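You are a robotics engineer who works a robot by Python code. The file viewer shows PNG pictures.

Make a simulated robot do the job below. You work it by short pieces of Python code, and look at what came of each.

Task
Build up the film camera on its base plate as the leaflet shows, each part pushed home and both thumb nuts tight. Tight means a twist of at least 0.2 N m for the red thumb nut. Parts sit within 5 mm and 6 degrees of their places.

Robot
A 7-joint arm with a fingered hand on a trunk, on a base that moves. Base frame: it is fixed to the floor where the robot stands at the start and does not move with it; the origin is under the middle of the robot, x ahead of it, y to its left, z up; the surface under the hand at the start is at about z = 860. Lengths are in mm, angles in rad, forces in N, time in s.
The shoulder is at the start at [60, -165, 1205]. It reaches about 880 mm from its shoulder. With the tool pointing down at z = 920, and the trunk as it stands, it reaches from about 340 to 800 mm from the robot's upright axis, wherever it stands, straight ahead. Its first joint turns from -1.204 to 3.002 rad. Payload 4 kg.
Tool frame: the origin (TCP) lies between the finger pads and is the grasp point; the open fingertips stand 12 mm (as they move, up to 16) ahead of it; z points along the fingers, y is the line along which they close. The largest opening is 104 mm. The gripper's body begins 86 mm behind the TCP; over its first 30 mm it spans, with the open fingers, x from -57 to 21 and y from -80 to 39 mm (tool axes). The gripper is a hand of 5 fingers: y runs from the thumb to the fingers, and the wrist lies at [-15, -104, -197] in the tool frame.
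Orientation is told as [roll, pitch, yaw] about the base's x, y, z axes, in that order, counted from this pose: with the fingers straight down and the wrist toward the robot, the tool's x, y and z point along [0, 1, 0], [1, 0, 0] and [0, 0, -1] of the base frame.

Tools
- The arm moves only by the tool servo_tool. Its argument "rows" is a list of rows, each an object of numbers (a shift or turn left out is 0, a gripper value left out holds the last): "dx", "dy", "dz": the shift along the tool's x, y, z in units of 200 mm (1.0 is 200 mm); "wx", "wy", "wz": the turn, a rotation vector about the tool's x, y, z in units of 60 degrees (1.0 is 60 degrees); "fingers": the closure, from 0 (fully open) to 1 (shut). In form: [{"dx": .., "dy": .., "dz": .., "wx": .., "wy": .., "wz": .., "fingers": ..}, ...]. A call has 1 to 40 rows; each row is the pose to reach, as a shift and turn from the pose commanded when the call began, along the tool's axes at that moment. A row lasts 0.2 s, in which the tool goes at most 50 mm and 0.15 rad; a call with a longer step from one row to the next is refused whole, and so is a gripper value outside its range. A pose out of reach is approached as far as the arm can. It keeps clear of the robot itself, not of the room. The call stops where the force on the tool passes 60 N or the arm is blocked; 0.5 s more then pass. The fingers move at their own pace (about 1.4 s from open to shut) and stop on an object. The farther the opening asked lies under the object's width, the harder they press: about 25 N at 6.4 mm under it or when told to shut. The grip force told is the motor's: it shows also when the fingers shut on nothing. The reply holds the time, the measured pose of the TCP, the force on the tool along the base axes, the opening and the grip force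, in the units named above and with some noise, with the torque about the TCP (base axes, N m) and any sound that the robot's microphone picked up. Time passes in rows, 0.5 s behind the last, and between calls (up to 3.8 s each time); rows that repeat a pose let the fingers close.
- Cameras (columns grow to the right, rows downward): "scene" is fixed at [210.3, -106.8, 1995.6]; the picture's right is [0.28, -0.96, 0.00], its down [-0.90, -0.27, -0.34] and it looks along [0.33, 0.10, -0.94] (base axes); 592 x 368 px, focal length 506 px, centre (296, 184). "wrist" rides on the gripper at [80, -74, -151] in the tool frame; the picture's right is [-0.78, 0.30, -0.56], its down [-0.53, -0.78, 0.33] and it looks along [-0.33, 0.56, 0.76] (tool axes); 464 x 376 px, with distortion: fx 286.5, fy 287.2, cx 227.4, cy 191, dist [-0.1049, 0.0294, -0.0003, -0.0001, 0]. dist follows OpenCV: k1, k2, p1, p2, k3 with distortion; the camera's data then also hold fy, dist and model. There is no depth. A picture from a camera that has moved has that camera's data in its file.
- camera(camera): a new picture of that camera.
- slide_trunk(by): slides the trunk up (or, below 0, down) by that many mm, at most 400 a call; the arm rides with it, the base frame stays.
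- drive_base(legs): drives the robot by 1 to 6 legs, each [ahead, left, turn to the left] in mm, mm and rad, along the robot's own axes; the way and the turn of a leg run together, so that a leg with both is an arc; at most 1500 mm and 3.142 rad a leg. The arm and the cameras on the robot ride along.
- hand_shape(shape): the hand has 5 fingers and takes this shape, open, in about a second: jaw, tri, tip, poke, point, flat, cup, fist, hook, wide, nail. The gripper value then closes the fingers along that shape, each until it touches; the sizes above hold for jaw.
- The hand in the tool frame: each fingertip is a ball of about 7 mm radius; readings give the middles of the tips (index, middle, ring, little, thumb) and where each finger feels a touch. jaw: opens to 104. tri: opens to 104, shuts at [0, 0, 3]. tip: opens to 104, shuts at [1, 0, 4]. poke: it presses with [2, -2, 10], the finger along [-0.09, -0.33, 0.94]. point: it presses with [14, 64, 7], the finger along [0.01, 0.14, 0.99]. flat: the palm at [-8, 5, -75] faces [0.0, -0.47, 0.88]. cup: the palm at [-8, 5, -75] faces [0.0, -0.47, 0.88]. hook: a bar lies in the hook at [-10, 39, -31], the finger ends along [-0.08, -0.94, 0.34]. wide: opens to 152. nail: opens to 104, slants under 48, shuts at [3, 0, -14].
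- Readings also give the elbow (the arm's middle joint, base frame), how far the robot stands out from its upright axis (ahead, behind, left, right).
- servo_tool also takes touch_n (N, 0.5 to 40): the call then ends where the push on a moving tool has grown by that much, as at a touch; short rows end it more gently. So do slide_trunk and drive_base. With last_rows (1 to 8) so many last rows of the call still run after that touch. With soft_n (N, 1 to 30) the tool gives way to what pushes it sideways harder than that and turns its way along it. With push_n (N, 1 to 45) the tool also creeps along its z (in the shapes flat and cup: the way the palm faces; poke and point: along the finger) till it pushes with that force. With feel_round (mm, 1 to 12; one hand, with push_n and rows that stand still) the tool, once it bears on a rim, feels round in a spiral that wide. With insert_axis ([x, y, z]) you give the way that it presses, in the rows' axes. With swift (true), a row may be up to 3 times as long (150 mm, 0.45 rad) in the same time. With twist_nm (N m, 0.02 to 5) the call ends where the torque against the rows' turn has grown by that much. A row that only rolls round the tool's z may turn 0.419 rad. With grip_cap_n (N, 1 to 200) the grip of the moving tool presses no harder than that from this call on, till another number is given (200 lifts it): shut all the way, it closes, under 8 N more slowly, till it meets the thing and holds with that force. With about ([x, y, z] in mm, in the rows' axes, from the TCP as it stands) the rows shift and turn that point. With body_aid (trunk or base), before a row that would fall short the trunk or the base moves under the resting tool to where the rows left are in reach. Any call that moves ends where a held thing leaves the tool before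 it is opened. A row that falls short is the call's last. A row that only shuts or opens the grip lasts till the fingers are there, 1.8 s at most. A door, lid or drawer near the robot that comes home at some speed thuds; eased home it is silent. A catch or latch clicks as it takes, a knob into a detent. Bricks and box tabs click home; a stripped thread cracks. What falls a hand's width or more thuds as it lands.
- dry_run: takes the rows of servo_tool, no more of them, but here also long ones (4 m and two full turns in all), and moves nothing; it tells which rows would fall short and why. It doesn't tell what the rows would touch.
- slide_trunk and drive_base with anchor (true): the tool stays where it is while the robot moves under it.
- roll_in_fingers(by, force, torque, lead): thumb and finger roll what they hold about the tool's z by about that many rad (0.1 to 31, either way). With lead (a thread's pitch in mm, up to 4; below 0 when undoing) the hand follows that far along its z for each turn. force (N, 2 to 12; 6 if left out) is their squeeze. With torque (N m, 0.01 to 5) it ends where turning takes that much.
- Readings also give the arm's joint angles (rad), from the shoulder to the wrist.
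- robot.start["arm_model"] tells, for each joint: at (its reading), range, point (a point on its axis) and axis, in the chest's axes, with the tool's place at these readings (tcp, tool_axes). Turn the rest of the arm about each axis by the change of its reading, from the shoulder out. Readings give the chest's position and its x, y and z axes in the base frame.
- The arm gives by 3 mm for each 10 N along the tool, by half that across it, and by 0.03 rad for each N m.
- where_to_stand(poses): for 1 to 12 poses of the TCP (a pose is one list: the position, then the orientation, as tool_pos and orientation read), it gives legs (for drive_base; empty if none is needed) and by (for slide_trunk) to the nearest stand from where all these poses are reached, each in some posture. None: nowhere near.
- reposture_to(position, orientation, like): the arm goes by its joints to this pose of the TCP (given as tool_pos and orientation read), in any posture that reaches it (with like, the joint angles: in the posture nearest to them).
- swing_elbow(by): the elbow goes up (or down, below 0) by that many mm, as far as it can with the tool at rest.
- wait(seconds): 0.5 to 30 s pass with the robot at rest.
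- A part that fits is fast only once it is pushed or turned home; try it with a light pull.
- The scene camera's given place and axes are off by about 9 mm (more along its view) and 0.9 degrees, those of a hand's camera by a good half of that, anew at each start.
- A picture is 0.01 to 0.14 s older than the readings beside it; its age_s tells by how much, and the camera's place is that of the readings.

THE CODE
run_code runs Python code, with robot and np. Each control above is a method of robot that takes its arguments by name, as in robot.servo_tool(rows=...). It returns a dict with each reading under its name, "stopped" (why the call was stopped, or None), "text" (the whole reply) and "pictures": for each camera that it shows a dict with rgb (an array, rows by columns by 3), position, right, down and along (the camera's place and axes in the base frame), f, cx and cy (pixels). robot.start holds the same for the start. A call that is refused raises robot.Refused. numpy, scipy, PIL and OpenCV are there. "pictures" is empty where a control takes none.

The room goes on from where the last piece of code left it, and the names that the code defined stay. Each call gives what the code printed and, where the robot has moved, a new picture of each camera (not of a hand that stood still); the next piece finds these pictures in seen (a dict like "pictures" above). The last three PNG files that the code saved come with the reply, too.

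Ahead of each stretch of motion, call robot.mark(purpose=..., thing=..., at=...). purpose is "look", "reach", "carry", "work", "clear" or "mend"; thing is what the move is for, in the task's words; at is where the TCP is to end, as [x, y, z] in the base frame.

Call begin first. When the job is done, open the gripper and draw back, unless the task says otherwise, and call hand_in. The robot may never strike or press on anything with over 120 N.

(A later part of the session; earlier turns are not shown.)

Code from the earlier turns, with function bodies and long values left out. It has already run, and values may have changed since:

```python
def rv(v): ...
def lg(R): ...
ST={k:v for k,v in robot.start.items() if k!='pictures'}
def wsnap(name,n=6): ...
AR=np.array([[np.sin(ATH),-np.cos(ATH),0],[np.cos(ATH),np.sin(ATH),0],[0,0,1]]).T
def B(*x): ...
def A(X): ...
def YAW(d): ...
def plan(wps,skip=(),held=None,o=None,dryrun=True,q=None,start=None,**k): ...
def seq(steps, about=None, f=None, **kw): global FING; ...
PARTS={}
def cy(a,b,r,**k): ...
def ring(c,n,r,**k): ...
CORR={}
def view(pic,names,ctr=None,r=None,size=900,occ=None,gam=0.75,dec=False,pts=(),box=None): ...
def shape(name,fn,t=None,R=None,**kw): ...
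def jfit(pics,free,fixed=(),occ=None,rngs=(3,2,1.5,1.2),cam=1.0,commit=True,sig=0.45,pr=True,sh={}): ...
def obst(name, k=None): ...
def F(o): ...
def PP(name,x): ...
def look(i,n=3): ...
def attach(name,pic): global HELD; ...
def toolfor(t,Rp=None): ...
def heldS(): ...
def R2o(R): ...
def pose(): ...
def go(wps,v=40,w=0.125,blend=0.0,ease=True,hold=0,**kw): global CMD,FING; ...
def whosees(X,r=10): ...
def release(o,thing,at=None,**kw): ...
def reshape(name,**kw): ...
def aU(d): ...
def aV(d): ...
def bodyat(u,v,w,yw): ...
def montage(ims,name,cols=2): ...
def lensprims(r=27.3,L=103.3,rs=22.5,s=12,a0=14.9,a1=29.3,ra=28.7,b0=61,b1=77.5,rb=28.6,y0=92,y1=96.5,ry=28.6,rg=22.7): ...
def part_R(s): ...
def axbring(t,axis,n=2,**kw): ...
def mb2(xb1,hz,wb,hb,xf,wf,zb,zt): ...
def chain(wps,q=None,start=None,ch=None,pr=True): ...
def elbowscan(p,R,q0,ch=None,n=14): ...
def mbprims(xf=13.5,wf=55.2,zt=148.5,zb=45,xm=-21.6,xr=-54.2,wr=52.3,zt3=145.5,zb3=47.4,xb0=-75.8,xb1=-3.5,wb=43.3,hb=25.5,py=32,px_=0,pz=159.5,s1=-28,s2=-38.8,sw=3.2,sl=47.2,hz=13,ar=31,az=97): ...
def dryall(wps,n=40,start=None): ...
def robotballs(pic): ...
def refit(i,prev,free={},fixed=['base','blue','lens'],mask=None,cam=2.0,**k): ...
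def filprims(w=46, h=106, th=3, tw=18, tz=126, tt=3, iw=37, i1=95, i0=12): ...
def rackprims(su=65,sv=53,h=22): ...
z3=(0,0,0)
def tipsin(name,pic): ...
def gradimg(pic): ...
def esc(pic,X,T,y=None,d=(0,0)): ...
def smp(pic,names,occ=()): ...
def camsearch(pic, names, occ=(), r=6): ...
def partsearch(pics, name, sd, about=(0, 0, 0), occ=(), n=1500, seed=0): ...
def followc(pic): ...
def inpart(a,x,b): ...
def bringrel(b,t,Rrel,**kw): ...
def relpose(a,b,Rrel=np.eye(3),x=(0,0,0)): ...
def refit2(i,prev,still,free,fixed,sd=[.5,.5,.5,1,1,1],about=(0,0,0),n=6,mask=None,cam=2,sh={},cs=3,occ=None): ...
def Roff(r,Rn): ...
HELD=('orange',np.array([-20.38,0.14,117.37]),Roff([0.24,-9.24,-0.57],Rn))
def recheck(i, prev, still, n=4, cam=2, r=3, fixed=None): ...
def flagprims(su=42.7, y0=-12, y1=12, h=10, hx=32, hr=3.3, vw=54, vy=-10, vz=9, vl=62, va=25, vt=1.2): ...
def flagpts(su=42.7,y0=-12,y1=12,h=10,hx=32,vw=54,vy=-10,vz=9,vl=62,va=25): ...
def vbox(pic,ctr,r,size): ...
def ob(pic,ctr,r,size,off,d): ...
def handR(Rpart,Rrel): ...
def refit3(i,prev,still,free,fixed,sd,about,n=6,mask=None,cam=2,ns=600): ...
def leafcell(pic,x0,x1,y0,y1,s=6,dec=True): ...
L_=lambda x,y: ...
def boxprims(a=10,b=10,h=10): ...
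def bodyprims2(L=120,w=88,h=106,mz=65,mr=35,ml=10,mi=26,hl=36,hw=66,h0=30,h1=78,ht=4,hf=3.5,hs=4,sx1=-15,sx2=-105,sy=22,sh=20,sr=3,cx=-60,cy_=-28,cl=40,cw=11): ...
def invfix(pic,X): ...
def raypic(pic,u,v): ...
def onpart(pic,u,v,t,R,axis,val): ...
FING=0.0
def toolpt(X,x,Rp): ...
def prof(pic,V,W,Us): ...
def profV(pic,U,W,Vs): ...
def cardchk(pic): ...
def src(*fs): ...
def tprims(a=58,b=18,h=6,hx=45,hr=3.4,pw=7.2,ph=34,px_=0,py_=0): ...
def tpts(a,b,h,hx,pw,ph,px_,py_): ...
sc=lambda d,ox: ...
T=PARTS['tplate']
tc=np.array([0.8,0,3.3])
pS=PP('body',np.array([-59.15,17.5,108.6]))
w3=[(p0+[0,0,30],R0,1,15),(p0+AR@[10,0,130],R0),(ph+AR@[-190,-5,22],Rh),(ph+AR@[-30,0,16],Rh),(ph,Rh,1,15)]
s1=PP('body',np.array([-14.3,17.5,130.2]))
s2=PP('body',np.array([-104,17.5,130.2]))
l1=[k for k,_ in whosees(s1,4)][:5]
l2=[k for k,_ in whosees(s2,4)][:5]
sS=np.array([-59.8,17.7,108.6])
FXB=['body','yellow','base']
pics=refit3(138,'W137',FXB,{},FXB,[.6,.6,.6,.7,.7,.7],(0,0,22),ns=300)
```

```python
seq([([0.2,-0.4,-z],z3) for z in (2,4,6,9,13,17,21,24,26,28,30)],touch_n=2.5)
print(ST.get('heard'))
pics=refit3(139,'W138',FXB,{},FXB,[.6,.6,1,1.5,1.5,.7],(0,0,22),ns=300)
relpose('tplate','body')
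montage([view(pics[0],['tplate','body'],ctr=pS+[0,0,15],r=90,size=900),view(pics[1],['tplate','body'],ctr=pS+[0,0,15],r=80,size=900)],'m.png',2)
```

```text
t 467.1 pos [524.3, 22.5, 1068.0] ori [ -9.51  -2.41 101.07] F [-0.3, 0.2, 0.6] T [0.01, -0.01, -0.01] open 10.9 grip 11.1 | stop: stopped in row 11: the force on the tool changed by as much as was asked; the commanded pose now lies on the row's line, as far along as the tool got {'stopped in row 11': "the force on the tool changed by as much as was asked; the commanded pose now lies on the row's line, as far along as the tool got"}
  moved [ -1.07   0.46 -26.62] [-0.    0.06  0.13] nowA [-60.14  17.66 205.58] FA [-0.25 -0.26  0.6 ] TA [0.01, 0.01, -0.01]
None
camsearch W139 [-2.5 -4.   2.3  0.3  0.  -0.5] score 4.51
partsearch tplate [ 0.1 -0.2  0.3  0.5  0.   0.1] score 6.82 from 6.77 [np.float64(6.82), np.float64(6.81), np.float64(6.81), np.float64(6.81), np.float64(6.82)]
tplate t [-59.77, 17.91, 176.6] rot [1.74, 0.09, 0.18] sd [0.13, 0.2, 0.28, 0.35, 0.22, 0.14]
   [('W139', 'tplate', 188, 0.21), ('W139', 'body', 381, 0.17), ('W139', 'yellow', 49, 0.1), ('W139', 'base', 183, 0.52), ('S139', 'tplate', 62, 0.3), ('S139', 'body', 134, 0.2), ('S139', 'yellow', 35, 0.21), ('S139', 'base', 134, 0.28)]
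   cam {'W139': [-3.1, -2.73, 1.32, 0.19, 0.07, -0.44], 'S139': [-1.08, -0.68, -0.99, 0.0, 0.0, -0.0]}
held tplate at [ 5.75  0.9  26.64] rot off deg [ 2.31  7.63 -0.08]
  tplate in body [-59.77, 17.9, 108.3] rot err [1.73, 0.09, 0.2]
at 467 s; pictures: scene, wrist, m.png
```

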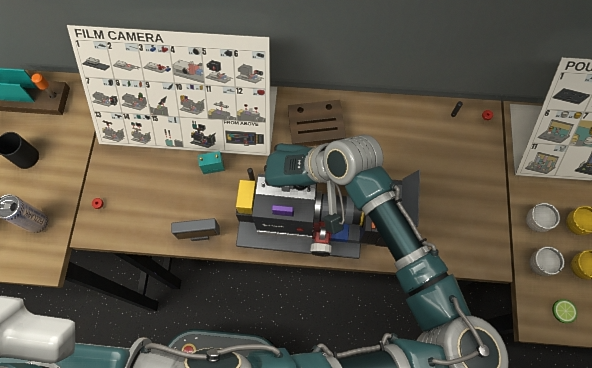

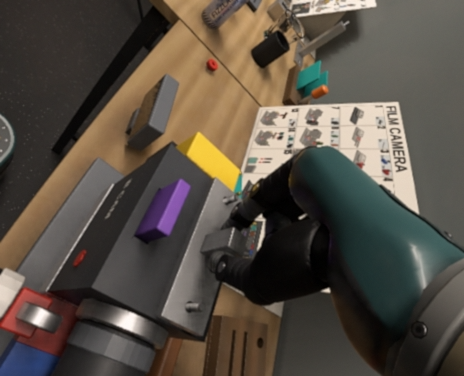

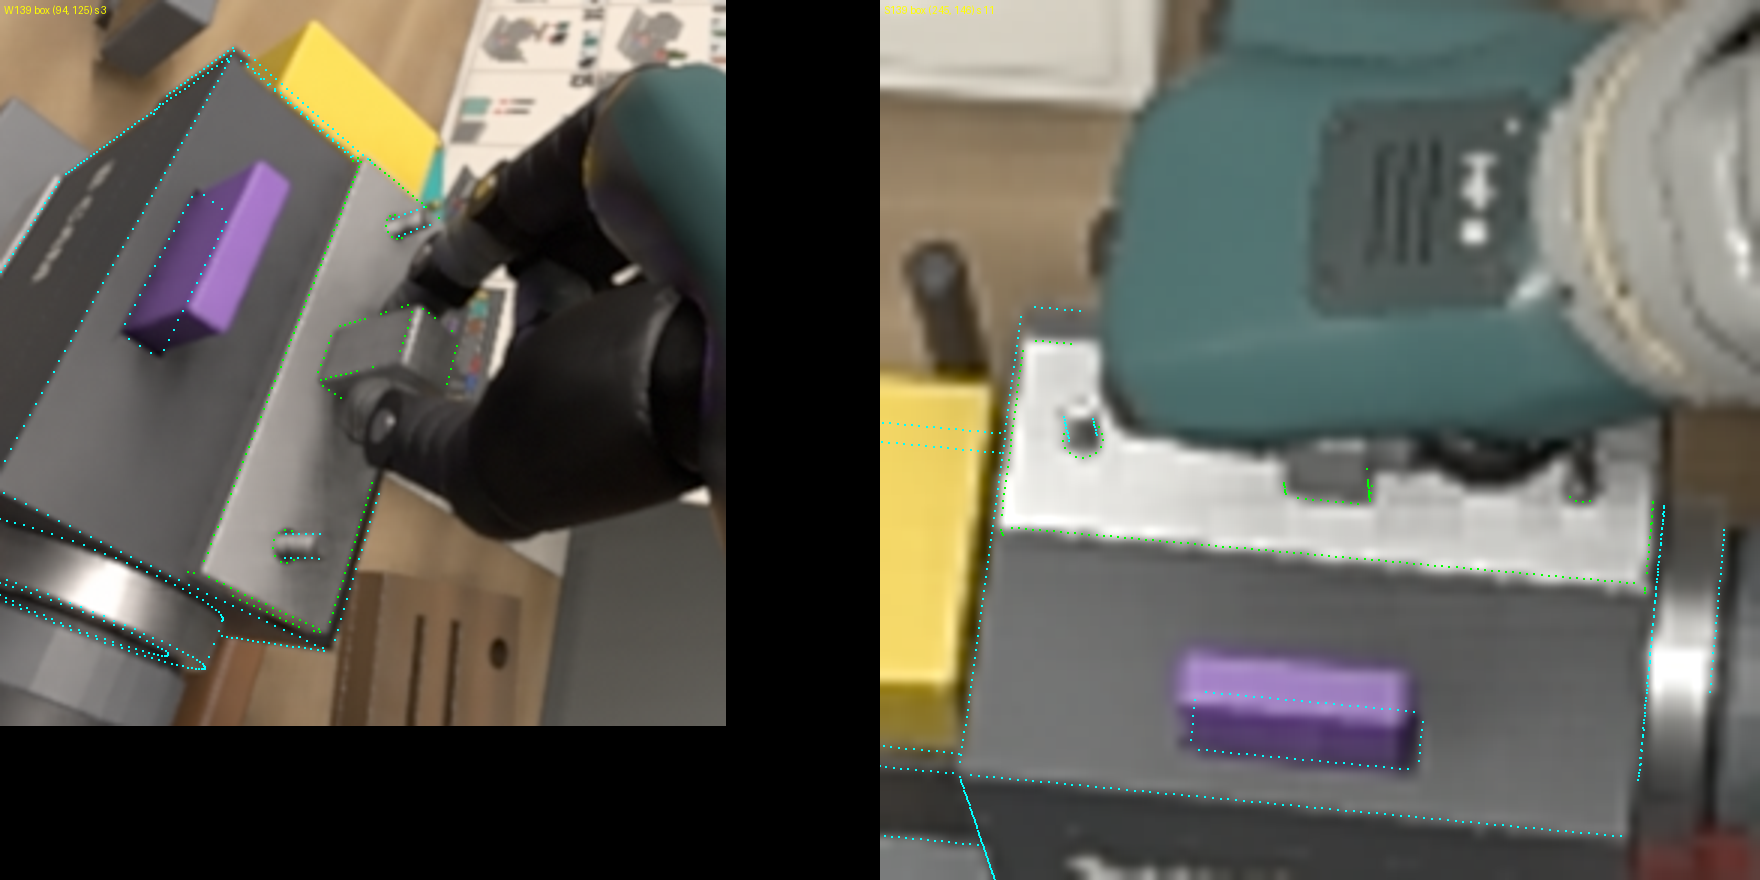

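```python
robot.mark(purpose='work',thing='top plate',at=(pose()[0]-[0,0,2]).round().tolist())
seq([([0,0,-1.5*k],z3) for k in range(1,5)],touch_n=7)
print(ST.get('heard'))
T['t']=PP('body',sS);T['R']=np.eye(3);obst('tplate')
ws=whosees((-508,0,6),12);print(ws[:12])
CORR['W136']=CORR['W135'].copy()
montage([view(k,[],ctr=(-508,0,6),r=28,size=480,pts=[(-507.8,0,12)]) for k,_ in ws[:8]],'m.png',4)
```

```text
t 468.4 pos [524.9, 21.4, 1067.8] ori [ -9.51  -2.41 101.07] F [0.1, -1.6, 1.5] T [-0.02, 0.01, 0.03] open 11.0 grip 11.3 | stop: stopped in row 4: the force on the tool changed by as much as was asked; the commanded pose now lies on the row's line, as far along as the tool got {'stopped in row 4': "the force on the tool changed by as much as was asked; the commanded pose now lies on the row's line, as far along as the tool got"}
  moved [ 0.71  0.65 -0.72] [-0.09 -0.04 -0.09] nowA [-59.43  18.31 204.87] FA [ 1.59 -0.21  1.5 ] TA [-0.01, -0.02, 0.03]
None
[('W103', 179), ('W104', 180), ('W105', 204), ('W102', 224), ('W136', 260), ('W135', 263), ('W134', 287), ('W5', 567), ('W139', 628), ('W131', 631), ('W137', 642), ('W138', 643)]
at 468 s; pictures: scene, wrist, m.png
```

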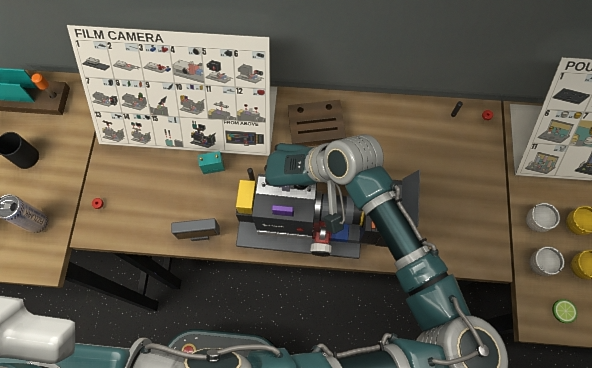

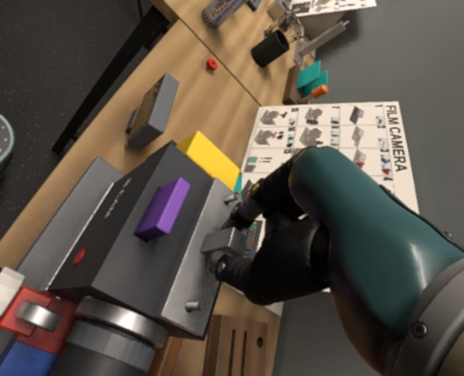

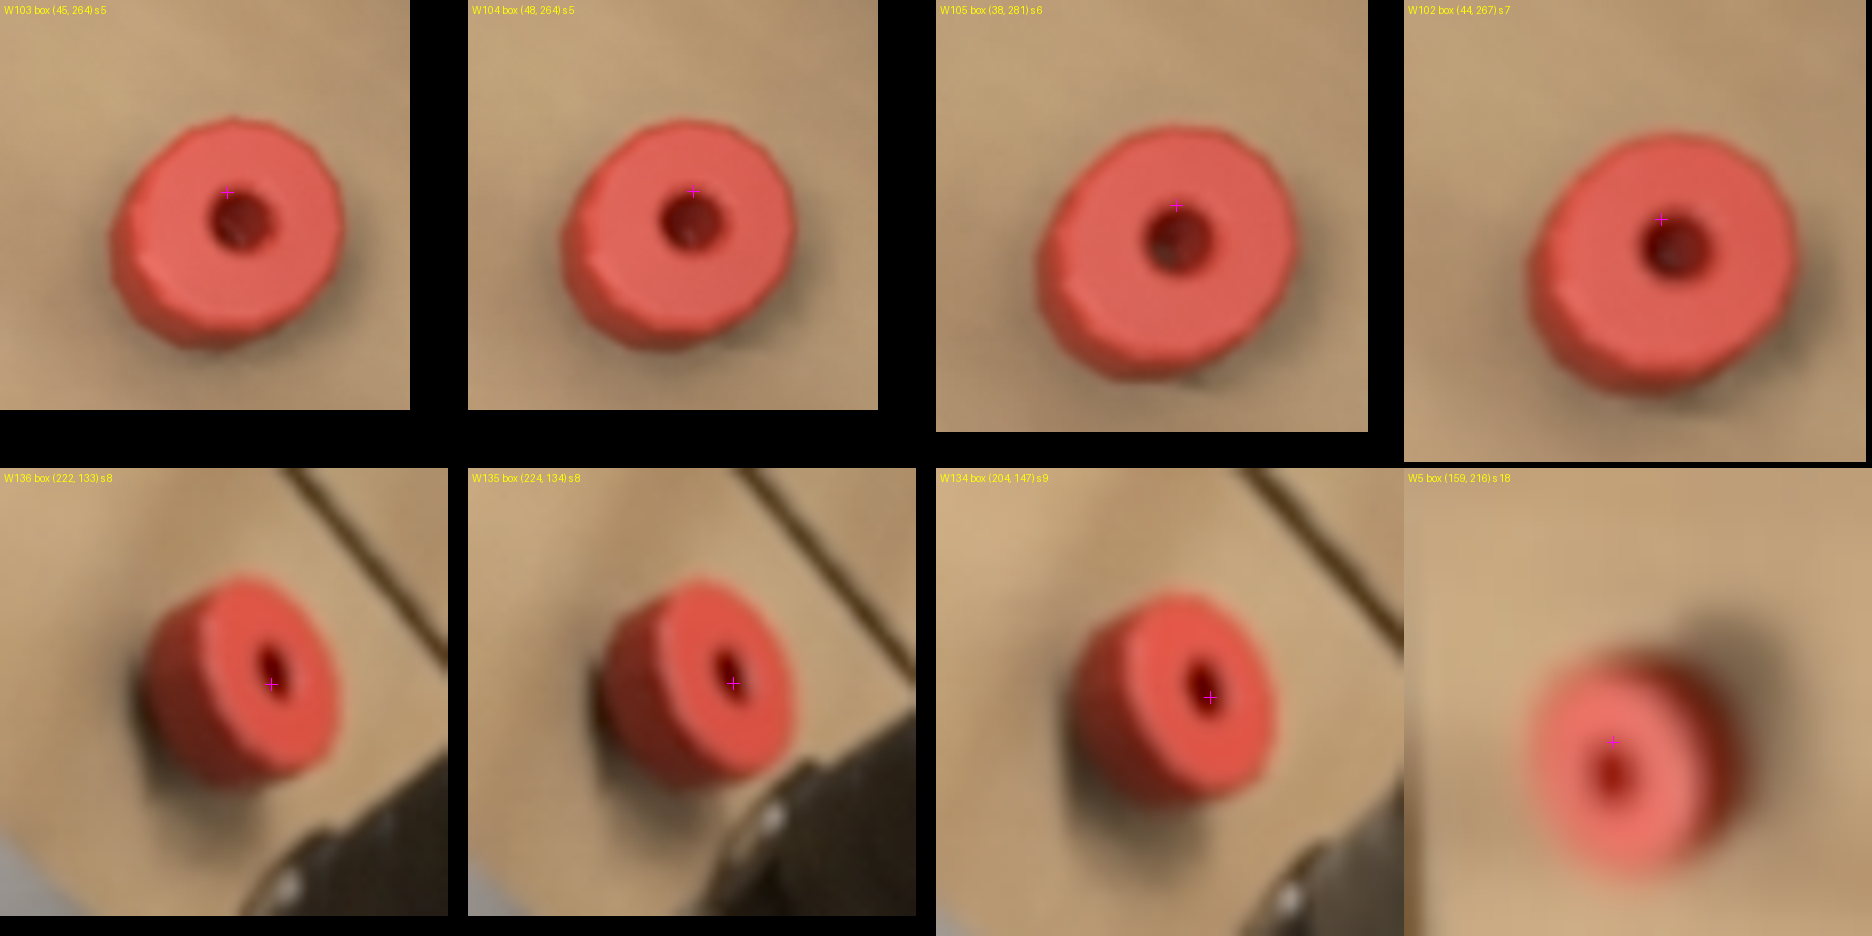

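```python
def nprims(r=12,h=12,hr=3.5): return [cy([0,0,0],[0,0,h],r),ring([0,0,h],[0,0,1],hr,wt=.6)]
shape('nut1',nprims,np.array([-508.3,-2.0,0]),np.eye(3))
pp=['W103','W104','W105','W102','W135','W134']
for k in pp: camsearch(k,['nut1'],r=3)
jfit(pp,{'nut1':[3,3,.01,.01,.01,.01]},cam=1.2,rngs=(2,1.5,1.2),sh={'nut1':dict(r=1,h=1.5,hr=.7)})
montage([view(k,['nut1'],ctr=(-508,0,6),r=24,size=400) for k in pp],'m.png',6)
N1=PARTS['nut1']
p0,R0=pose()
for yw in (15,30,45):
    print('yaw',yw)
    Rn=handR(np.eye(3),YAW(yw));pn=B(N1['t']+[0,0,8.0])-Rn@tc;Rm=rv(lg(Rn@R0.T)*0.3)@R0
    wps=[(p0+[0,0,35],R0,F(34)),(B([-170,0,265]),Rm,F(40)),(B([-470,-5,130]),Rn,F(44)),(pn+[0,0,32],Rn,F(44),25),(pn,Rn)]
    FING0=FING;ps,qs=plan(wps,blend=2.5,o=40,skip=('table',),dryrun=False)
    sA=PP('body',np.array([-104.8,17.7,108.6+7.6]));pq=B(sA+[0,0,8])-Rn@tc
    w3=[(pn+[0,0,110],Rn),(pq+AR@[-130,0,50],Rn),(pq+[0,0,25],Rn),(pq,Rn),(pq,handR(np.eye(3),YAW(yw-30)))]
    plan(w3,start=(pn,Rn),q=qs[-1],o=28,blend=2.5,skip=('table','tplate#0','body#0','body#6'))
```

```text
camsearch W103 [ 2.9  0.5 -0.2 -0.2  0.2  0.1] score 4.90
camsearch W104 [ 1.9 -0.5 -0.1  0.  -0.  -0. ] score 4.93
camsearch W105 [ 2.4 -0.4 -0.1 -0.1  0.1 -0. ] score 5.00
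camsearch W102 [ 2.1  0.6  0.4 -0.1  0.1  0.2] score 5.07
camsearch W135 [ 0.7 -0.2 -3.   0.6  0.1  0.3] score 5.31
camsearch W134 [ 0.8 -0.7 -1.6  0.6  0.   0.3] score 5.42
nut1 t [-506.89, -1.49, 0.0] rot [-0.0, -0.0, -0.0] sd [0.57, 0.6, 0.01, 0.01, 0.01, 0.01]
  shape nut1 {'r': (12.3, 0.0), 'h': (9.3, 0.2), 'hr': (3.5, 0.1)}
   [('W103', 'nut1', 70, 0.22), ('W104', 'nut1', 70, 0.21), ('W105', 'nut1', 63, 0.19), ('W102', 'nut1', 57, 0.14), ('W135', 'nut1', 52, 0.18), ('W134', 'nut1', 46, 0.21)]
   cam {'W103': [0.62, -0.13, 0.3, -0.01, -0.12, -0.06], 'W104': [0.63, -0.24, 0.39, -0.0, -0.12, -0.06], 'W105': [0.67, -0.45, 0.55, -0.08, -0.17, -0.07], 'W102': [0.11, 0.38, 0.16, 0.09, -0.04, -0.01], 'W135': [-0.86, 0.17, 0.27, 0.06, 0.16, 0.06], 'W134': [-1.02, 0.32, 0.47, 0.11, 0.26, 0.05]}
montage scaled by 0.833
yaw 15
rows 21 err 0.0 q [0.53, -0.12, -1.33, 1.31, -0.1, -1.25, 1.13] margin [1.66, 0.28, 1.24, 0.24, 1.11, 0.44, 1.84] elbowA [-158.87 -193.01  228.59]
clear: [('body#5', 8, 'row0', 's12'), ('body#6', 9, 'row0', 's0'), ('tplate#1', 11, 'row1', 's0'), ('tplate#0', 12, 'row0', 's12'), ('body#0', 20, 'row0', 's12')]
rows 21 err 0.0 q [0.47, 0.85, -0.77, 2.31, 0.35, -1.67, 1.22] margin [1.59, 0.28, 1.24, 0.19, 2.21, 0.3, 1.78] elbowA [ 150.34 -245.73  313.35]
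clear: [('tplate#1', 16, 'row20', 's6'), ('yellow#0', 16, 'row20', 's12'), ('card#0', 17, 'row15', 's13'), ('body#3', 49, 'row16', 's0'), ('body#5', 56, 'row20', 's10')]
yaw 30
rows 21 err 0.0 q [0.54, -0.06, -1.31, 1.35, 0.03, -1.11, 0.87] margin [1.66, 0.34, 1.25, 0.27, 1.11, 0.57, 1.84] elbowA [-137.71 -186.29  228.86]
clear: [('body#5', 8, 'row0', 's12'), ('body#6', 9, 'row0', 's0'), ('tplate#1', 11, 'row1', 's0'), ('tplate#0', 12, 'row0', 's12'), ('body#0', 19, 'row0', 's12')]
rows 21 err 0.0 q [0.46, 0.97, -0.76, 2.31, 0.48, -1.43, 1.03] margin [1.61, 0.34, 1.25, 0.21, 2.01, 0.48, 1.98] elbowA [ 175.21 -259.72  339.02]
clear: [('card#0', 12, 'row16', 's13'), ('yellow#0', 15, 'row16', 's0'), ('tplate#1', 17, 'row20', 's6'), ('body#3', 48, 'row16', 's0'), ('body#5', 59, 'row20', 's9')]
yaw 45
rows 21 err 0.0 q [0.57, -0.02, -1.29, 1.36, 0.22, -0.98, 0.56] margin [1.66, 0.38, 1.27, 0.31, 1.11, 0.69, 1.84] elbowA [-122.94 -177.81  232.54]
clear: [('body#5', 8, 'row0', 's12'), ('body#6', 9, 'row0', 's0'), ('tplate#1', 11, 'row1', 's0'), ('tplate#0', 12, 'row0', 's12'), ('body#0', 19, 'row0', 's12')]
rows 21 err 0.0 q [0.47, 1.06, -0.77, 2.28, 0.64, -1.21, 0.78] margin [1.63, 0.39, 1.27, 0.24, 1.76, 0.63, 2.22] elbowA [ 193.59 -269.36  364.57]
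clear: [('card#0', 11, 'row17', 's13'), ('yellow#0', 12, 'row16', 's0'), ('tplate#1', 13, 'row15', 's13'), ('body#3', 47, 'row16', 's0'), ('body#5', 62, 'row15', 's13')]
at 468 s; pictures: m.png
```

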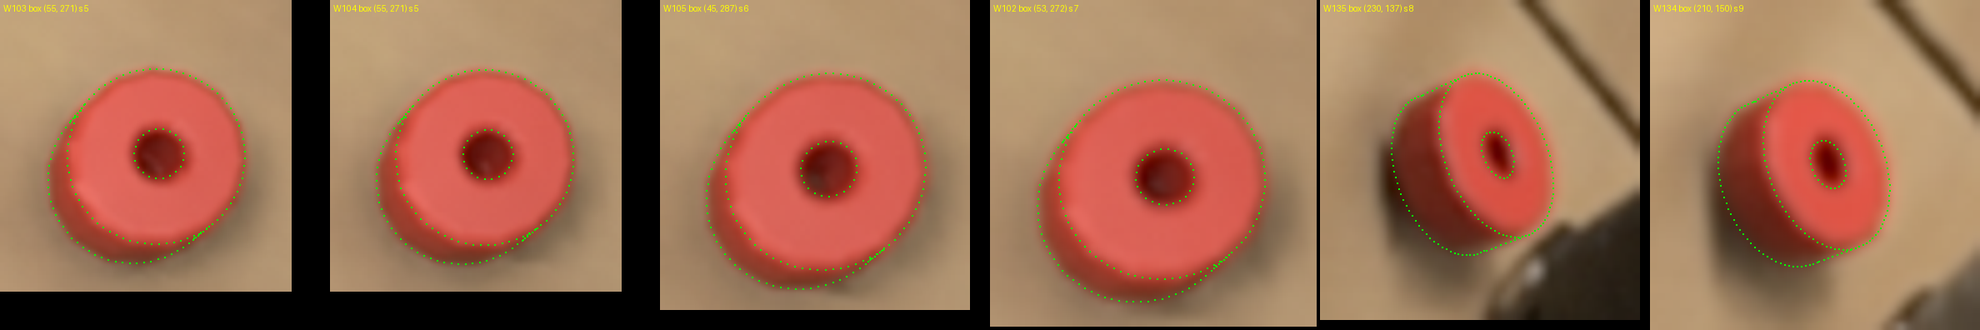

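```python
reshape('nut1',r=12.3,h=9.6,hr=3.4)
release(28,'top plate',at=pose()[0]+[0,0,35],grip_cap_n=8)
p0,R0=pose();Rn=handR(np.eye(3),YAW(30));pn=B(N1['t']+[0,0,7.5])-Rn@tc;Rm=rv(lg(Rn@R0.T)*0.3)@R0
wps=[(p0+[0,0,38],R0,F(32)),(B([-170,0,265]),Rm,F(40)),(B([-470,-5,130]),Rn,F(44)),(pn+[0,0,30],Rn,F(44),25)]
robot.mark(purpose='reach',thing='red thumb nut',at=pn.round().tolist())
go(wps,blend=2.2)
pics=look(140,3);CORR['S140']=CORR['S139'].copy();CORR['W140']=np.zeros(6)
camsearch('W140',['nut1'],r=7)
jfit(pics[:1],{'nut1':[.01]*6},cam=3,rngs=(2,1.5,1.2));tipsin('nut1','W140');print('elbow',A(np.array(ST['elbow'])))
jfit(['S140'],{'tplate':[1,1,.01,.01,.01,1]},fixed=['body','yellow','lens','base','mbox'],cam=3,rngs=(1.5,1.2));relpose('tplate','body')
montage([view('W140',['nut1'],ctr=N1['t']+[0,0,15],r=50,size=800),view('S140',['tplate','body','card'],ctr=(-60,0,180),r=100,size=800)],'m.png',2)
```

```text
t 470.1 pos [524.2, 21.6, 1066.2] ori [ -9.51  -2.41 101.07] F [0.3, 1.3, 0.7] T [0.01, -0.02, 0.02] open 27.7 grip 0.1 | stop: None 
  tips [[1.1, 22.0, 3.8], [-9.0, -4.0, -47.6], [-24.5, -6.9, -56.4], [-36.8, -9.1, -62.7], [0.3, -22.6, 2.3]]
t 474.8 pos [418.1, 456.0, 903.9] ori [-0.06  0.11 41.71] F [-0.4, 0.1, 0.1] T [-0.02, 0.02, 0.0] open 43.3 grip 0.1 | stop: None 
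  atA [-505.44   -3.86   41.18] errA [ 0.76 -2.77  0.38] [-0.1  -0.03  0.5 ] FA [-0.18 -0.37  0.1 ] q [0.599, -0.035, -1.347, 1.456, 0.084, -1.196, 0.895]
camsearch W140 [ 0.5 -0.2 -0.   0.   0.   0. ] score 5.14
nut1 t [-506.89, -1.49, 0.0] rot [-0.0, -0.0, -0.0] sd [0.01, 0.01, 0.01, 0.01, 0.01, 0.01]
   [('W140', 'nut1', 60, 0.13)]
   cam {'W140': [0.33, 0.27, -0.81, 0.05, -0.14, -0.03]}
tips in nut1 [[-14.0, 21.6, 38.2], [14.7, -28.2, 38.9]] touch []
elbow [-131.36 -171.23  237.2 ]
tplate t [-59.37, 18.07, 176.9] rot [0.0, 0.0, -0.42] sd [0.2, 0.19, 0.01, 0.01, 0.01, 0.27]
   [('S140', 'tplate', 105, 0.22), ('S140', 'body', 198, 0.26), ('S140', 'yellow', 35, 0.26), ('S140', 'lens', 121, 0.36), ('S140', 'base', 120, 0.25), ('S140', 'mbox', 261, 0.27)]
   cam {'S140': [-1.29, -0.82, -1.36, 0.0, 0.0, -0.0]}
  tplate in body [-59.38, 18.06, 108.6] rot err [-0.01, 0.0, -0.4]
at 475 s; pictures: scene, wrist, m.png
```

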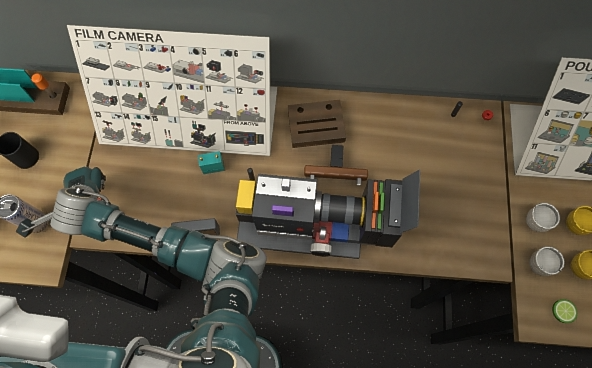

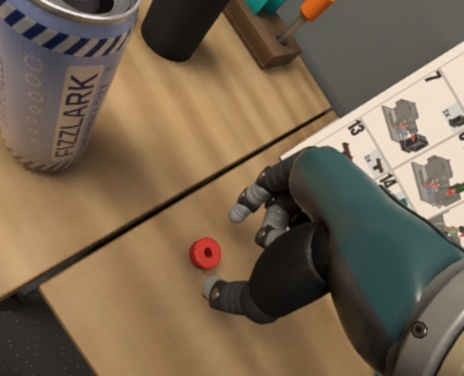

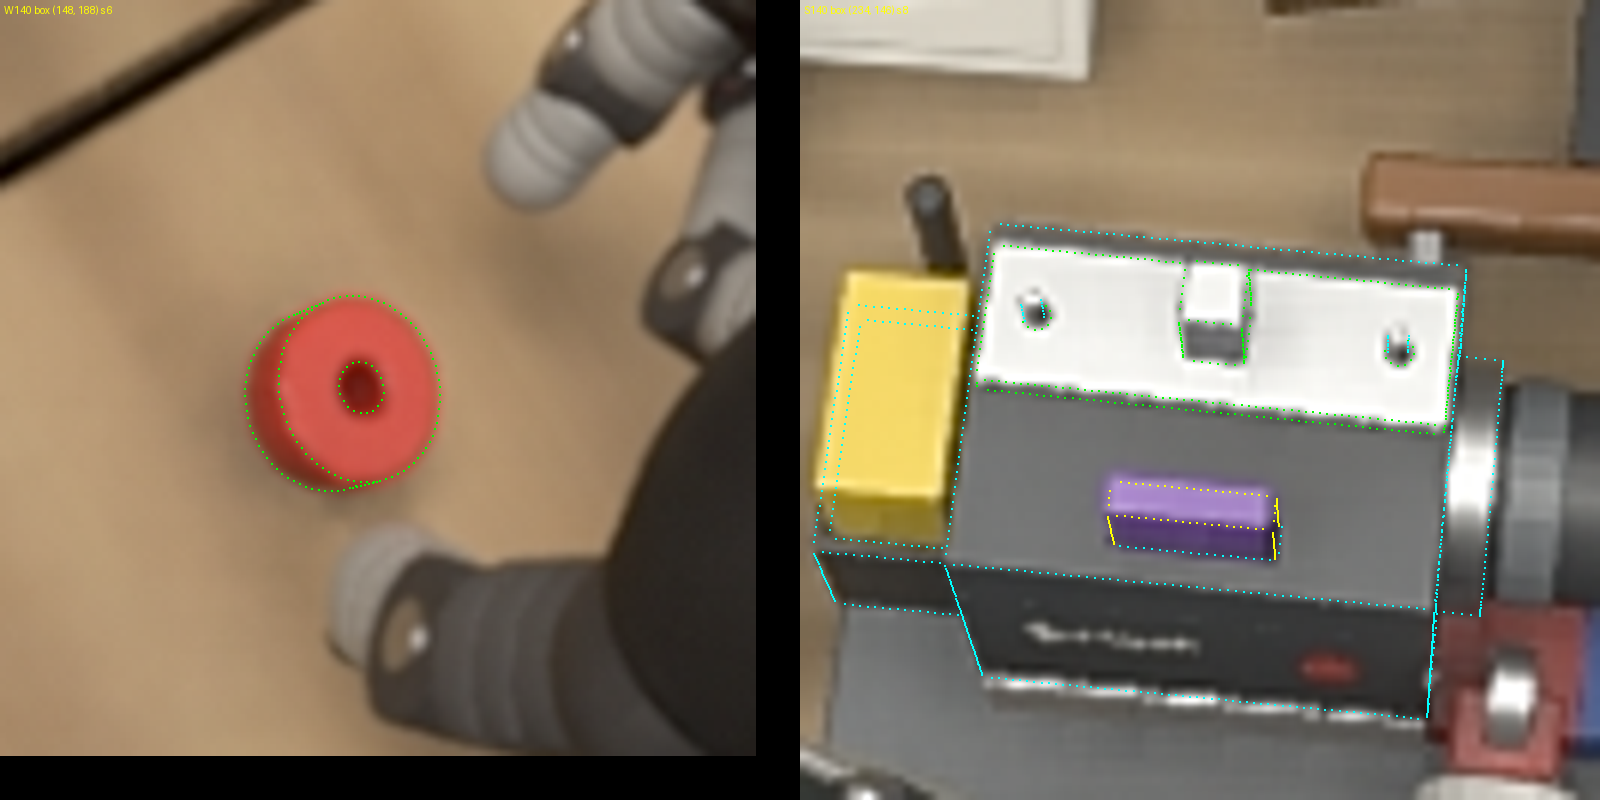

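```python
d=np.array([-0.35,3.3,0])
seq([(d*.6+[0,0,-8],z3,F(42)),(d+[0,0,-18],z3,F(39)),(d+[0,0,-25],z3,F(37))]+[(d+[0,0,-z],z3,F(37)) for z in (28,30,32,34)],touch_n=1.5)
wsnap('W141',2);CORR['W141']=CORR['W140'].copy();camsearch('W141',['nut1'],r=3)
jfit(['W141'],{'nut1':[.01]*6},cam=2,rngs=(2,1.5,1.2));tipsin('nut1','W141')
```

```text
t 477.4 pos [420.8, 457.3, 871.5] ori [-0.06  0.   41.71] F [0.1, 0.4, 0.8] T [-0.03, 0.01, 0.02] open 38.1 grip 0.0 | stop: stopped in row 7: the force on the tool changed by as much as was asked; the commanded pose now lies on the row's line, as far along as the tool got {'stopped in row 7': "the force on the tool changed by as much as was asked; the commanded pose now lies on the row's line, as far along as the tool got"}
  moved [ -0.15   3.88 -30.48] [ 0.09  0.09 -0.05] nowA [-505.77   -0.48   10.77] FA [-0.37  0.18  0.8 ] TA [-0.02, -0.03, 0.02]
camsearch W141 [ 1.1  0.9 -0.3  0.  -0.1 -0. ] score 4.54
nut1 t [-506.89, -1.49, 0.0] rot [-0.0, -0.0, -0.0] sd [0.01, 0.01, 0.01, 0.01, 0.01, 0.01]
   [('W141', 'nut1', 65, 0.09)]
   cam {'W141': [0.87, 0.46, -0.11, 0.12, -0.12, -0.09]}
tips in nut1 [[-12.8, 21.6, 6.6], [13.7, -23.2, 8.3]] touch [[-17.1, 21.4, -1.4]]
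at 477 s; pictures: scene, wrist
```

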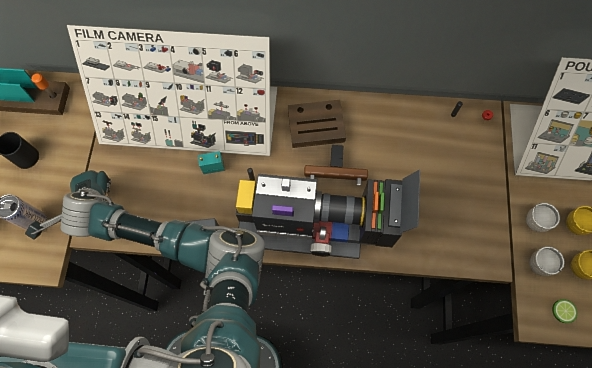

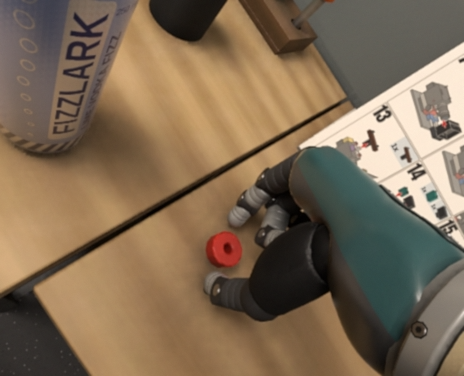

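```python
seq([([-.3,.5,0],z3,F(32)),([-.3,.5,0],z3,1),([-.3,.5,0],z3,1)],grip_cap_n=6)
print(ST['fingertips'][0],ST['fingertips'][4],ST.get('touch'))
wsnap('W142',2);CORR['W142']=CORR['W141'].copy()
partsearch(['W142'],'nut1',[1,1,.5,2,2,.01],about=(0,0,5),n=200)
jfit(['W142'],{'nut1':[1,1,1,3,3,.01]},cam=.05,rngs=(1.5,1.2));tipsin('nut1','W142');attach('nut1','W142')
montage([view('W142',['nut1'],ctr=N1['t']+[0,0,8],r=35,size=800)],'m.png',1)
```

```text
t 479.2 pos [420.7, 457.1, 871.2] ori [-0.06  0.11 41.71] F [-0.5, -0.2, 0.0] T [-0.03, 0.0, 0.01] open 24.7 grip 5.7 | stop: None 
  moved [ 0.1  -0.16 -0.28] [-0.07 -0.07 -0.01] nowA [-505.67   -0.64   10.49] FA [ 0.12 -0.23  0.37] TA [-0.01, -0.03, 0.01]
[1.3, 17.1, 2.4] [-0.3, -17.0, 2.8] [[-0.1, 12.1, 3.1], None, None, None, [1.0, -10.8, 2.2]]
partsearch nut1 [-1.9  2.   0.2  0.1 -0.6 -0. ] score 4.63 from 2.97 [np.float64(4.62), np.float64(4.62), np.float64(4.63), np.float64(4.63), np.float64(4.63)]
nut1 t [-507.43, 1.18, 0.94] rot [0.63, -0.25, -0.0] sd [0.19, 0.49, 0.63, 1.07, 1.08, 0.01]
   [('W142', 'nut1', 46, 0.1)]
   cam {'W142': [0.0, 0.0, 0.0, 0.0, -0.0, -0.0]}
tips in nut1 [[-8.0, 12.3, 7.0], [10.6, -16.3, 6.9]] touch [[-4.2, 8.7, 6.4], [6.4, -11.6, 7.5]]
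held nut1 at [0.58 2.47 9.55] rot off deg [[-0.86 -0.51  0.01]
 [-0.51  0.86 -0.01]
 [-0.01 -0.01 -1.  ]]
at 479 s; pictures: scene, wrist, m.png
```

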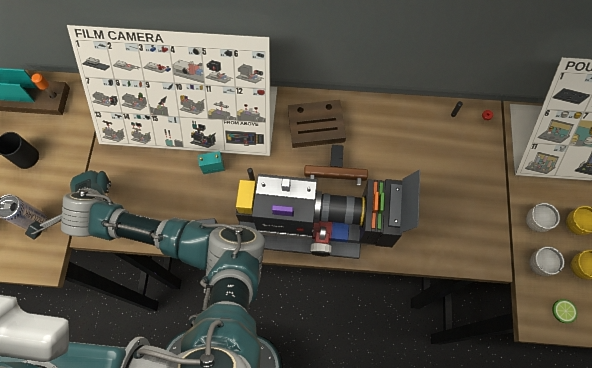

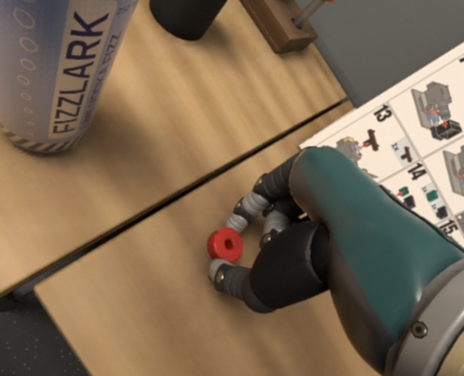

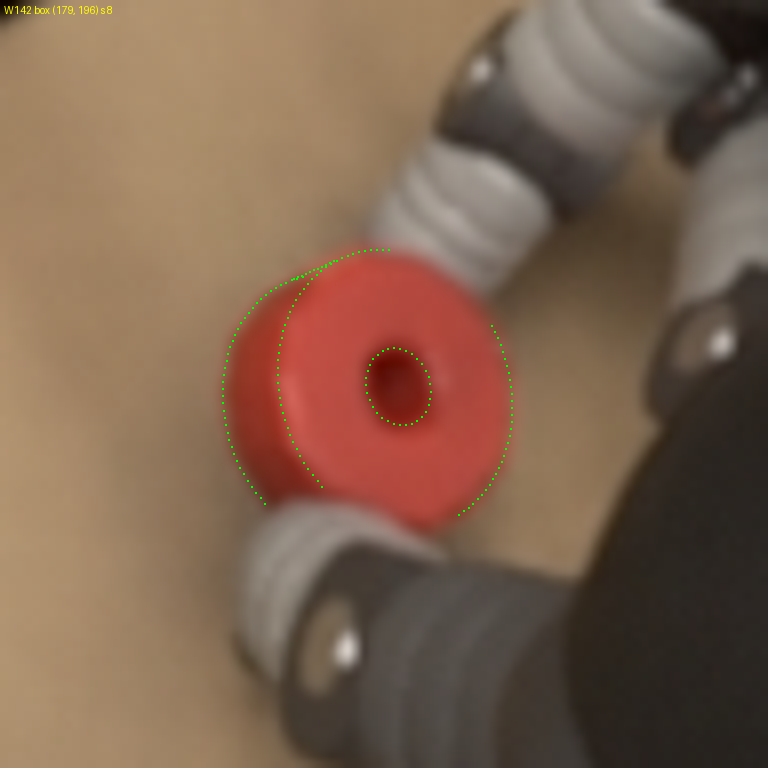

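```python
T['t']=PP('body',np.array([-59.6,17.9,108.6]));T['R']=YAW(-.2);obst('tplate')
stL=PP('body',np.array([-104.8,17.7,108.6+7.6]));stR=PP('body',np.array([-14.8,17.7,108.6+7.6]))
p0,R0=pose();HELD=('nut1',HELD[1],(Rn.T@AR));ph,Rh=toolfor(stL+[0,0,14+9],0)
w3=[(p0+[0,0,24],R0,1,9),(p0+AR@[15,0,120],R0),(ph+AR@[-150,-3,28],Rh),(ph+AR@[-25,0,18],Rh),(ph,Rh,1,14)]
ps3,qs3=plan(w3,held=heldS(),o=24,blend=2.2)
robot.mark(purpose='carry',thing='red thumb nut',at=toolfor(stL+[0,0,5],0)[0].round().tolist())
go(w3,blend=2.2,grip_cap_n=7)
CORR['W142']=np.array([-1.,-1,1,0,0,0])
FXB=['body','tplate','yellow','card','base']
pics=refit3(143,'W142',FXB,{},FXB,[1,1,1,1,1,.01],(0,0,6),ns=300)
relpose('nut1','body');tipsin('nut1','W143')
montage([view(pics[0],['nut1','tplate','body'],ctr=stL+[0,0,15],r=50,size=900),view(pics[1],['nut1','tplate','body'],ctr=stL+[20,0,15],r=70,size=900)],'m.png',2)
```

```text
rows 20 err 0.0 q [0.78, 1.24, -1.05, 2.26, 0.92, -0.96, 0.55] margin [1.84, 0.38, 1.07, 0.21, 1.95, 0.54, 1.97] elbowA [ 214.4  -264.24  432.95]
clear: [('table', 1, 'row0', 's0'), ('body#6', 12, 'row19', 's0'), ('tplate#1', 20, 'row19', 's12'), ('tplate#0', 21, 'row19', 's0'), ('card#0', 23, 'row19', 's12')]
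every row is in reach

t 484.4 pos [514.2, 66.1, 1078.7] ori [ 0.17 -0.23 41.14] F [0.1, 1.0, -0.7] T [-0.01, -0.02, 0.0] open 23.0 grip 7.0 | stop: None 
  atA [-103.93   15.68  216.35] errA [-0.87 -0.19 -0.7 ] [ 0.12  0.26 -0.1 ] FA [-0.96  0.29 -0.7 ] q [0.733, 1.21, -0.997, 2.267, 0.895, -0.998, 0.555]
camsearch W143 [-0.6 -0.2  1.3  0.   0.   0. ] score 4.64
partsearch nut1 [-0.2 -0.4 -0.2  0.1 -0.7  0. ] score 5.10 from 4.90 [np.float64(5.1), np.float64(5.09), np.float64(5.09), np.float64(5.1), np.float64(5.09)]
nut1 t [-104.77, 17.69, 205.22] rot [0.78, -0.76, -0.18] sd [0.19, 0.5, 0.66, 1.07, 1.12, 2.0]
   [('W143', 'nut1', 41, 0.17), ('W143', 'body', 210, 0.33), ('W143', 'tplate', 129, 0.32), ('W143', 'yellow', 70, 0.24), ('W143', 'card', 30, 0.28), ('W143', 'base', 146, 0.19), ('S143', 'body', 35, 0.13), ('S143', 'yellow', 8, 0.33), ('S143', 'base', 76, 0.22)]
   cam {'W143': [-1.12, 0.55, 1.93, -0.11, 0.04, -0.3], 'S143': [-1.5, -0.36, -1.23, 0.0, 0.0, -0.0]}
held nut1 at [0.5  2.45 9.9 ] rot off deg [[-0.86 -0.5   0.02]
 [-0.5   0.86  0.  ]
 [-0.02 -0.01 -1.  ]]
  nut1 in body [-104.78, 17.67, 136.92] rot err [0.77, -0.76, -0.16]
tips in nut1 [[-7.5, 11.4, 7.4], [10.6, -16.3, 7.1]] touch [[-5.0, 9.2, 6.2], [6.3, -11.5, 7.0]]
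at 484 s; pictures: scene, wrist, m.png
```

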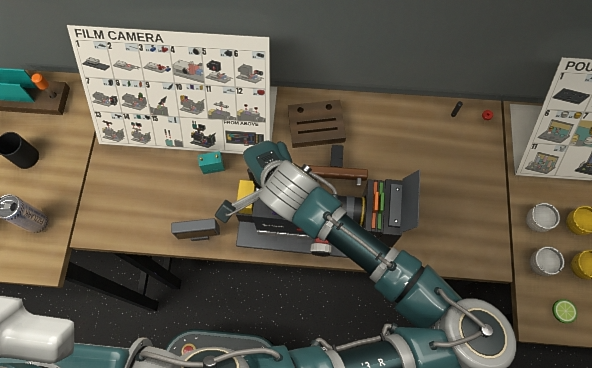

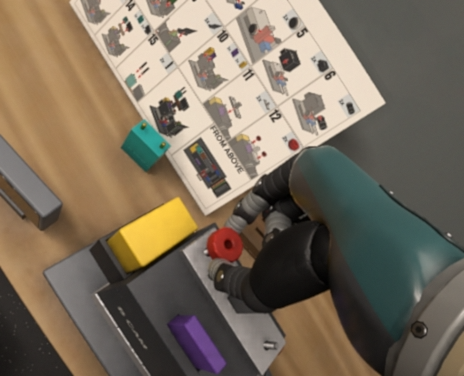

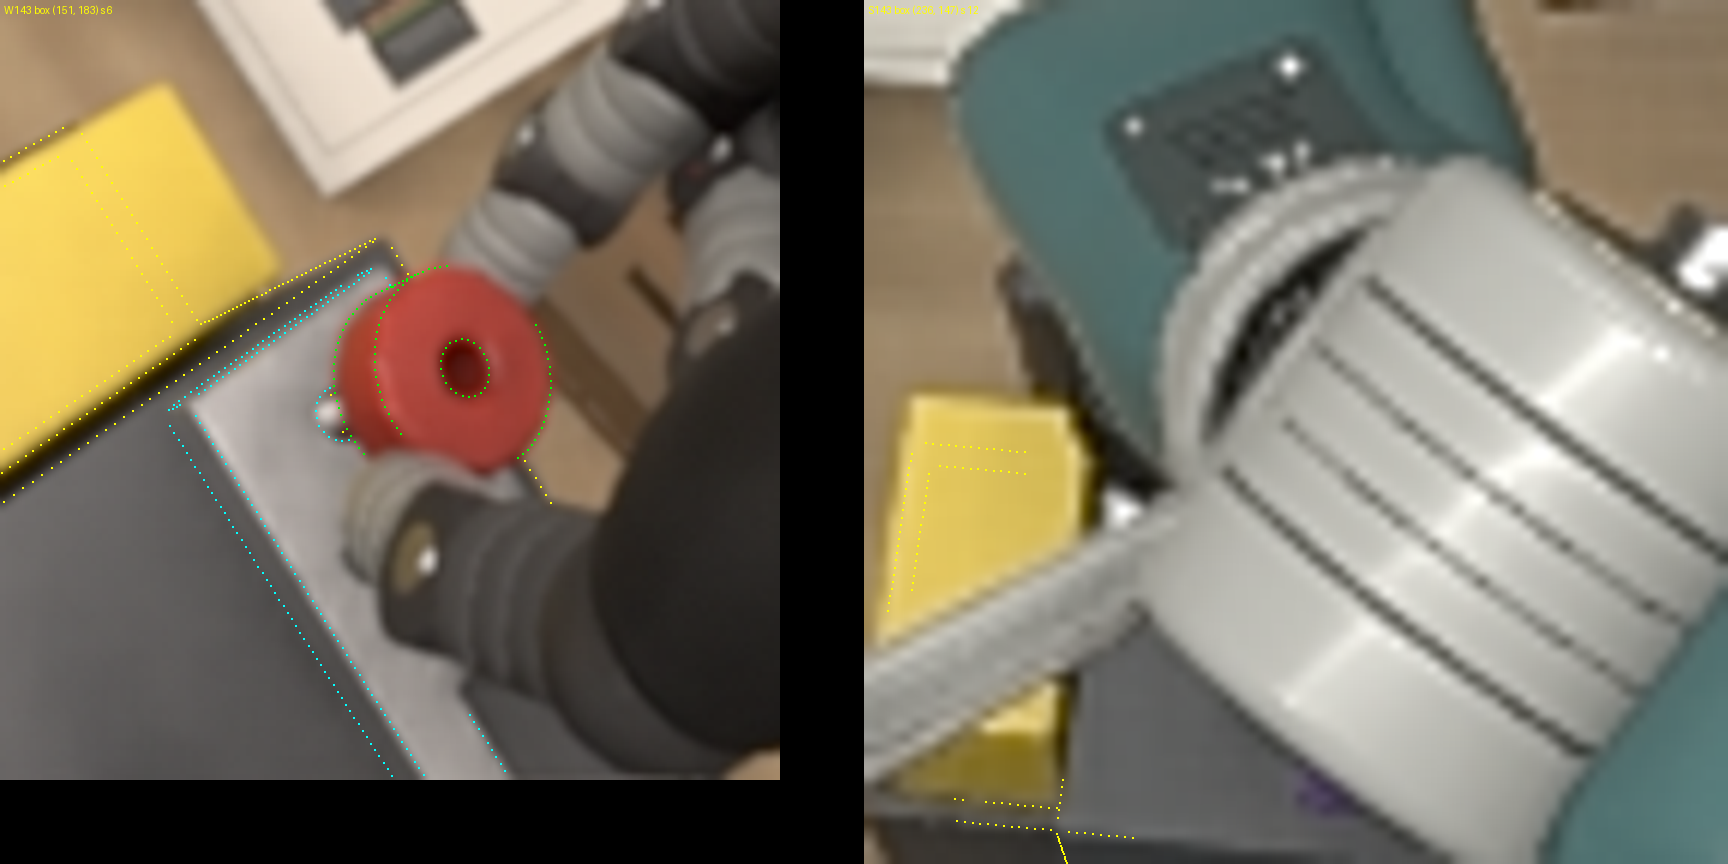

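```python
seq([([0,0,-z],z3) for z in (3,5.5,7,8.5,10,12,14,16,18,20,22)],touch_n=1.5)
print(ST.get('heard'),ST.get('touch'))
pics=refit3(144,'W143',FXB,{},FXB,[.6,.6,.6,1.5,1.5,.01],(0,0,6),ns=300)
relpose('nut1','body');tipsin('nut1','W144')
montage([view(pics[0],['nut1','tplate','body'],ctr=stL+[0,0,10],r=40,size=900),view(pics[0],[],ctr=stL+[0,0,10],r=40,size=900)],'m.png',2)
```

```text
t 486.1 pos [515.7, 65.3, 1069.5] ori [ 0.17 -0.23 41.14] F [0.6, 0.5, 0.7] T [0.02, 0.02, -0.02] open 22.8 grip 6.8 | stop: stopped in row 6: the force on the tool changed by as much as was asked; the commanded pose now lies on the row's line, as far along as the tool got {'stopped in row 6': "the force on the tool changed by as much as was asked; the commanded pose now lies on the row's line, as far along as the tool got"}
  moved [ 0.43 -0.31 -7.99] [-0.17 -0.04  0.  ] nowA [-103.3    15.52  208.81] FA [-0.37  0.69  0.7 ] TA [-0.02, 0.02, -0.02]
None [[-0.2, 12.2, 2.5], None, None, None, [1.1, -11.1, 1.6]]
camsearch W144 [-1.5 -0.3  1.6 -0.1  0.  -0.3] score 4.68
partsearch nut1 [-0.2  0.1  0.   0.3 -1.   0. ] score 5.21 from 5.16 [np.float64(5.21), np.float64(5.21), np.float64(5.21), np.float64(5.21), np.float64(5.21)]
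nut1 t [-104.14, 18.48, 197.63] rot [1.26, -1.59, -0.15] sd [0.19, 0.5, 0.67, 1.07, 1.09, 2.0]
   [('W144', 'nut1', 43, 0.16), ('W144', 'body', 206, 0.27), ('W144', 'tplate', 126, 0.31), ('W144', 'yellow', 74, 0.28), ('W144', 'card', 28, 0.39), ('W144', 'base', 148, 0.29), ('S144', 'body', 33, 0.12), ('S144', 'yellow', 8, 0.33), ('S144', 'base', 78, 0.24)]
   cam {'W144': [-1.26, 0.33, 1.79, -0.27, 0.07, -0.28], 'S144': [-1.53, -0.35, -1.49, 0.0, 0.0, -0.0]}
held nut1 at [0.33 2.84 9.97] rot off deg [[-0.86 -0.5   0.04]
 [-0.5   0.86 -0.  ]
 [-0.03 -0.02 -1.  ]]
  nut1 in body [-104.15, 18.46, 129.33] rot err [1.25, -1.59, -0.13]
tips in nut1 [[-7.4, 11.0, 7.5], [10.8, -16.7, 7.1]] touch [[-4.0, 8.5, 7.4], [6.6, -12.3, 8.4]]
at 486 s; pictures: scene, wrist, m.png
```

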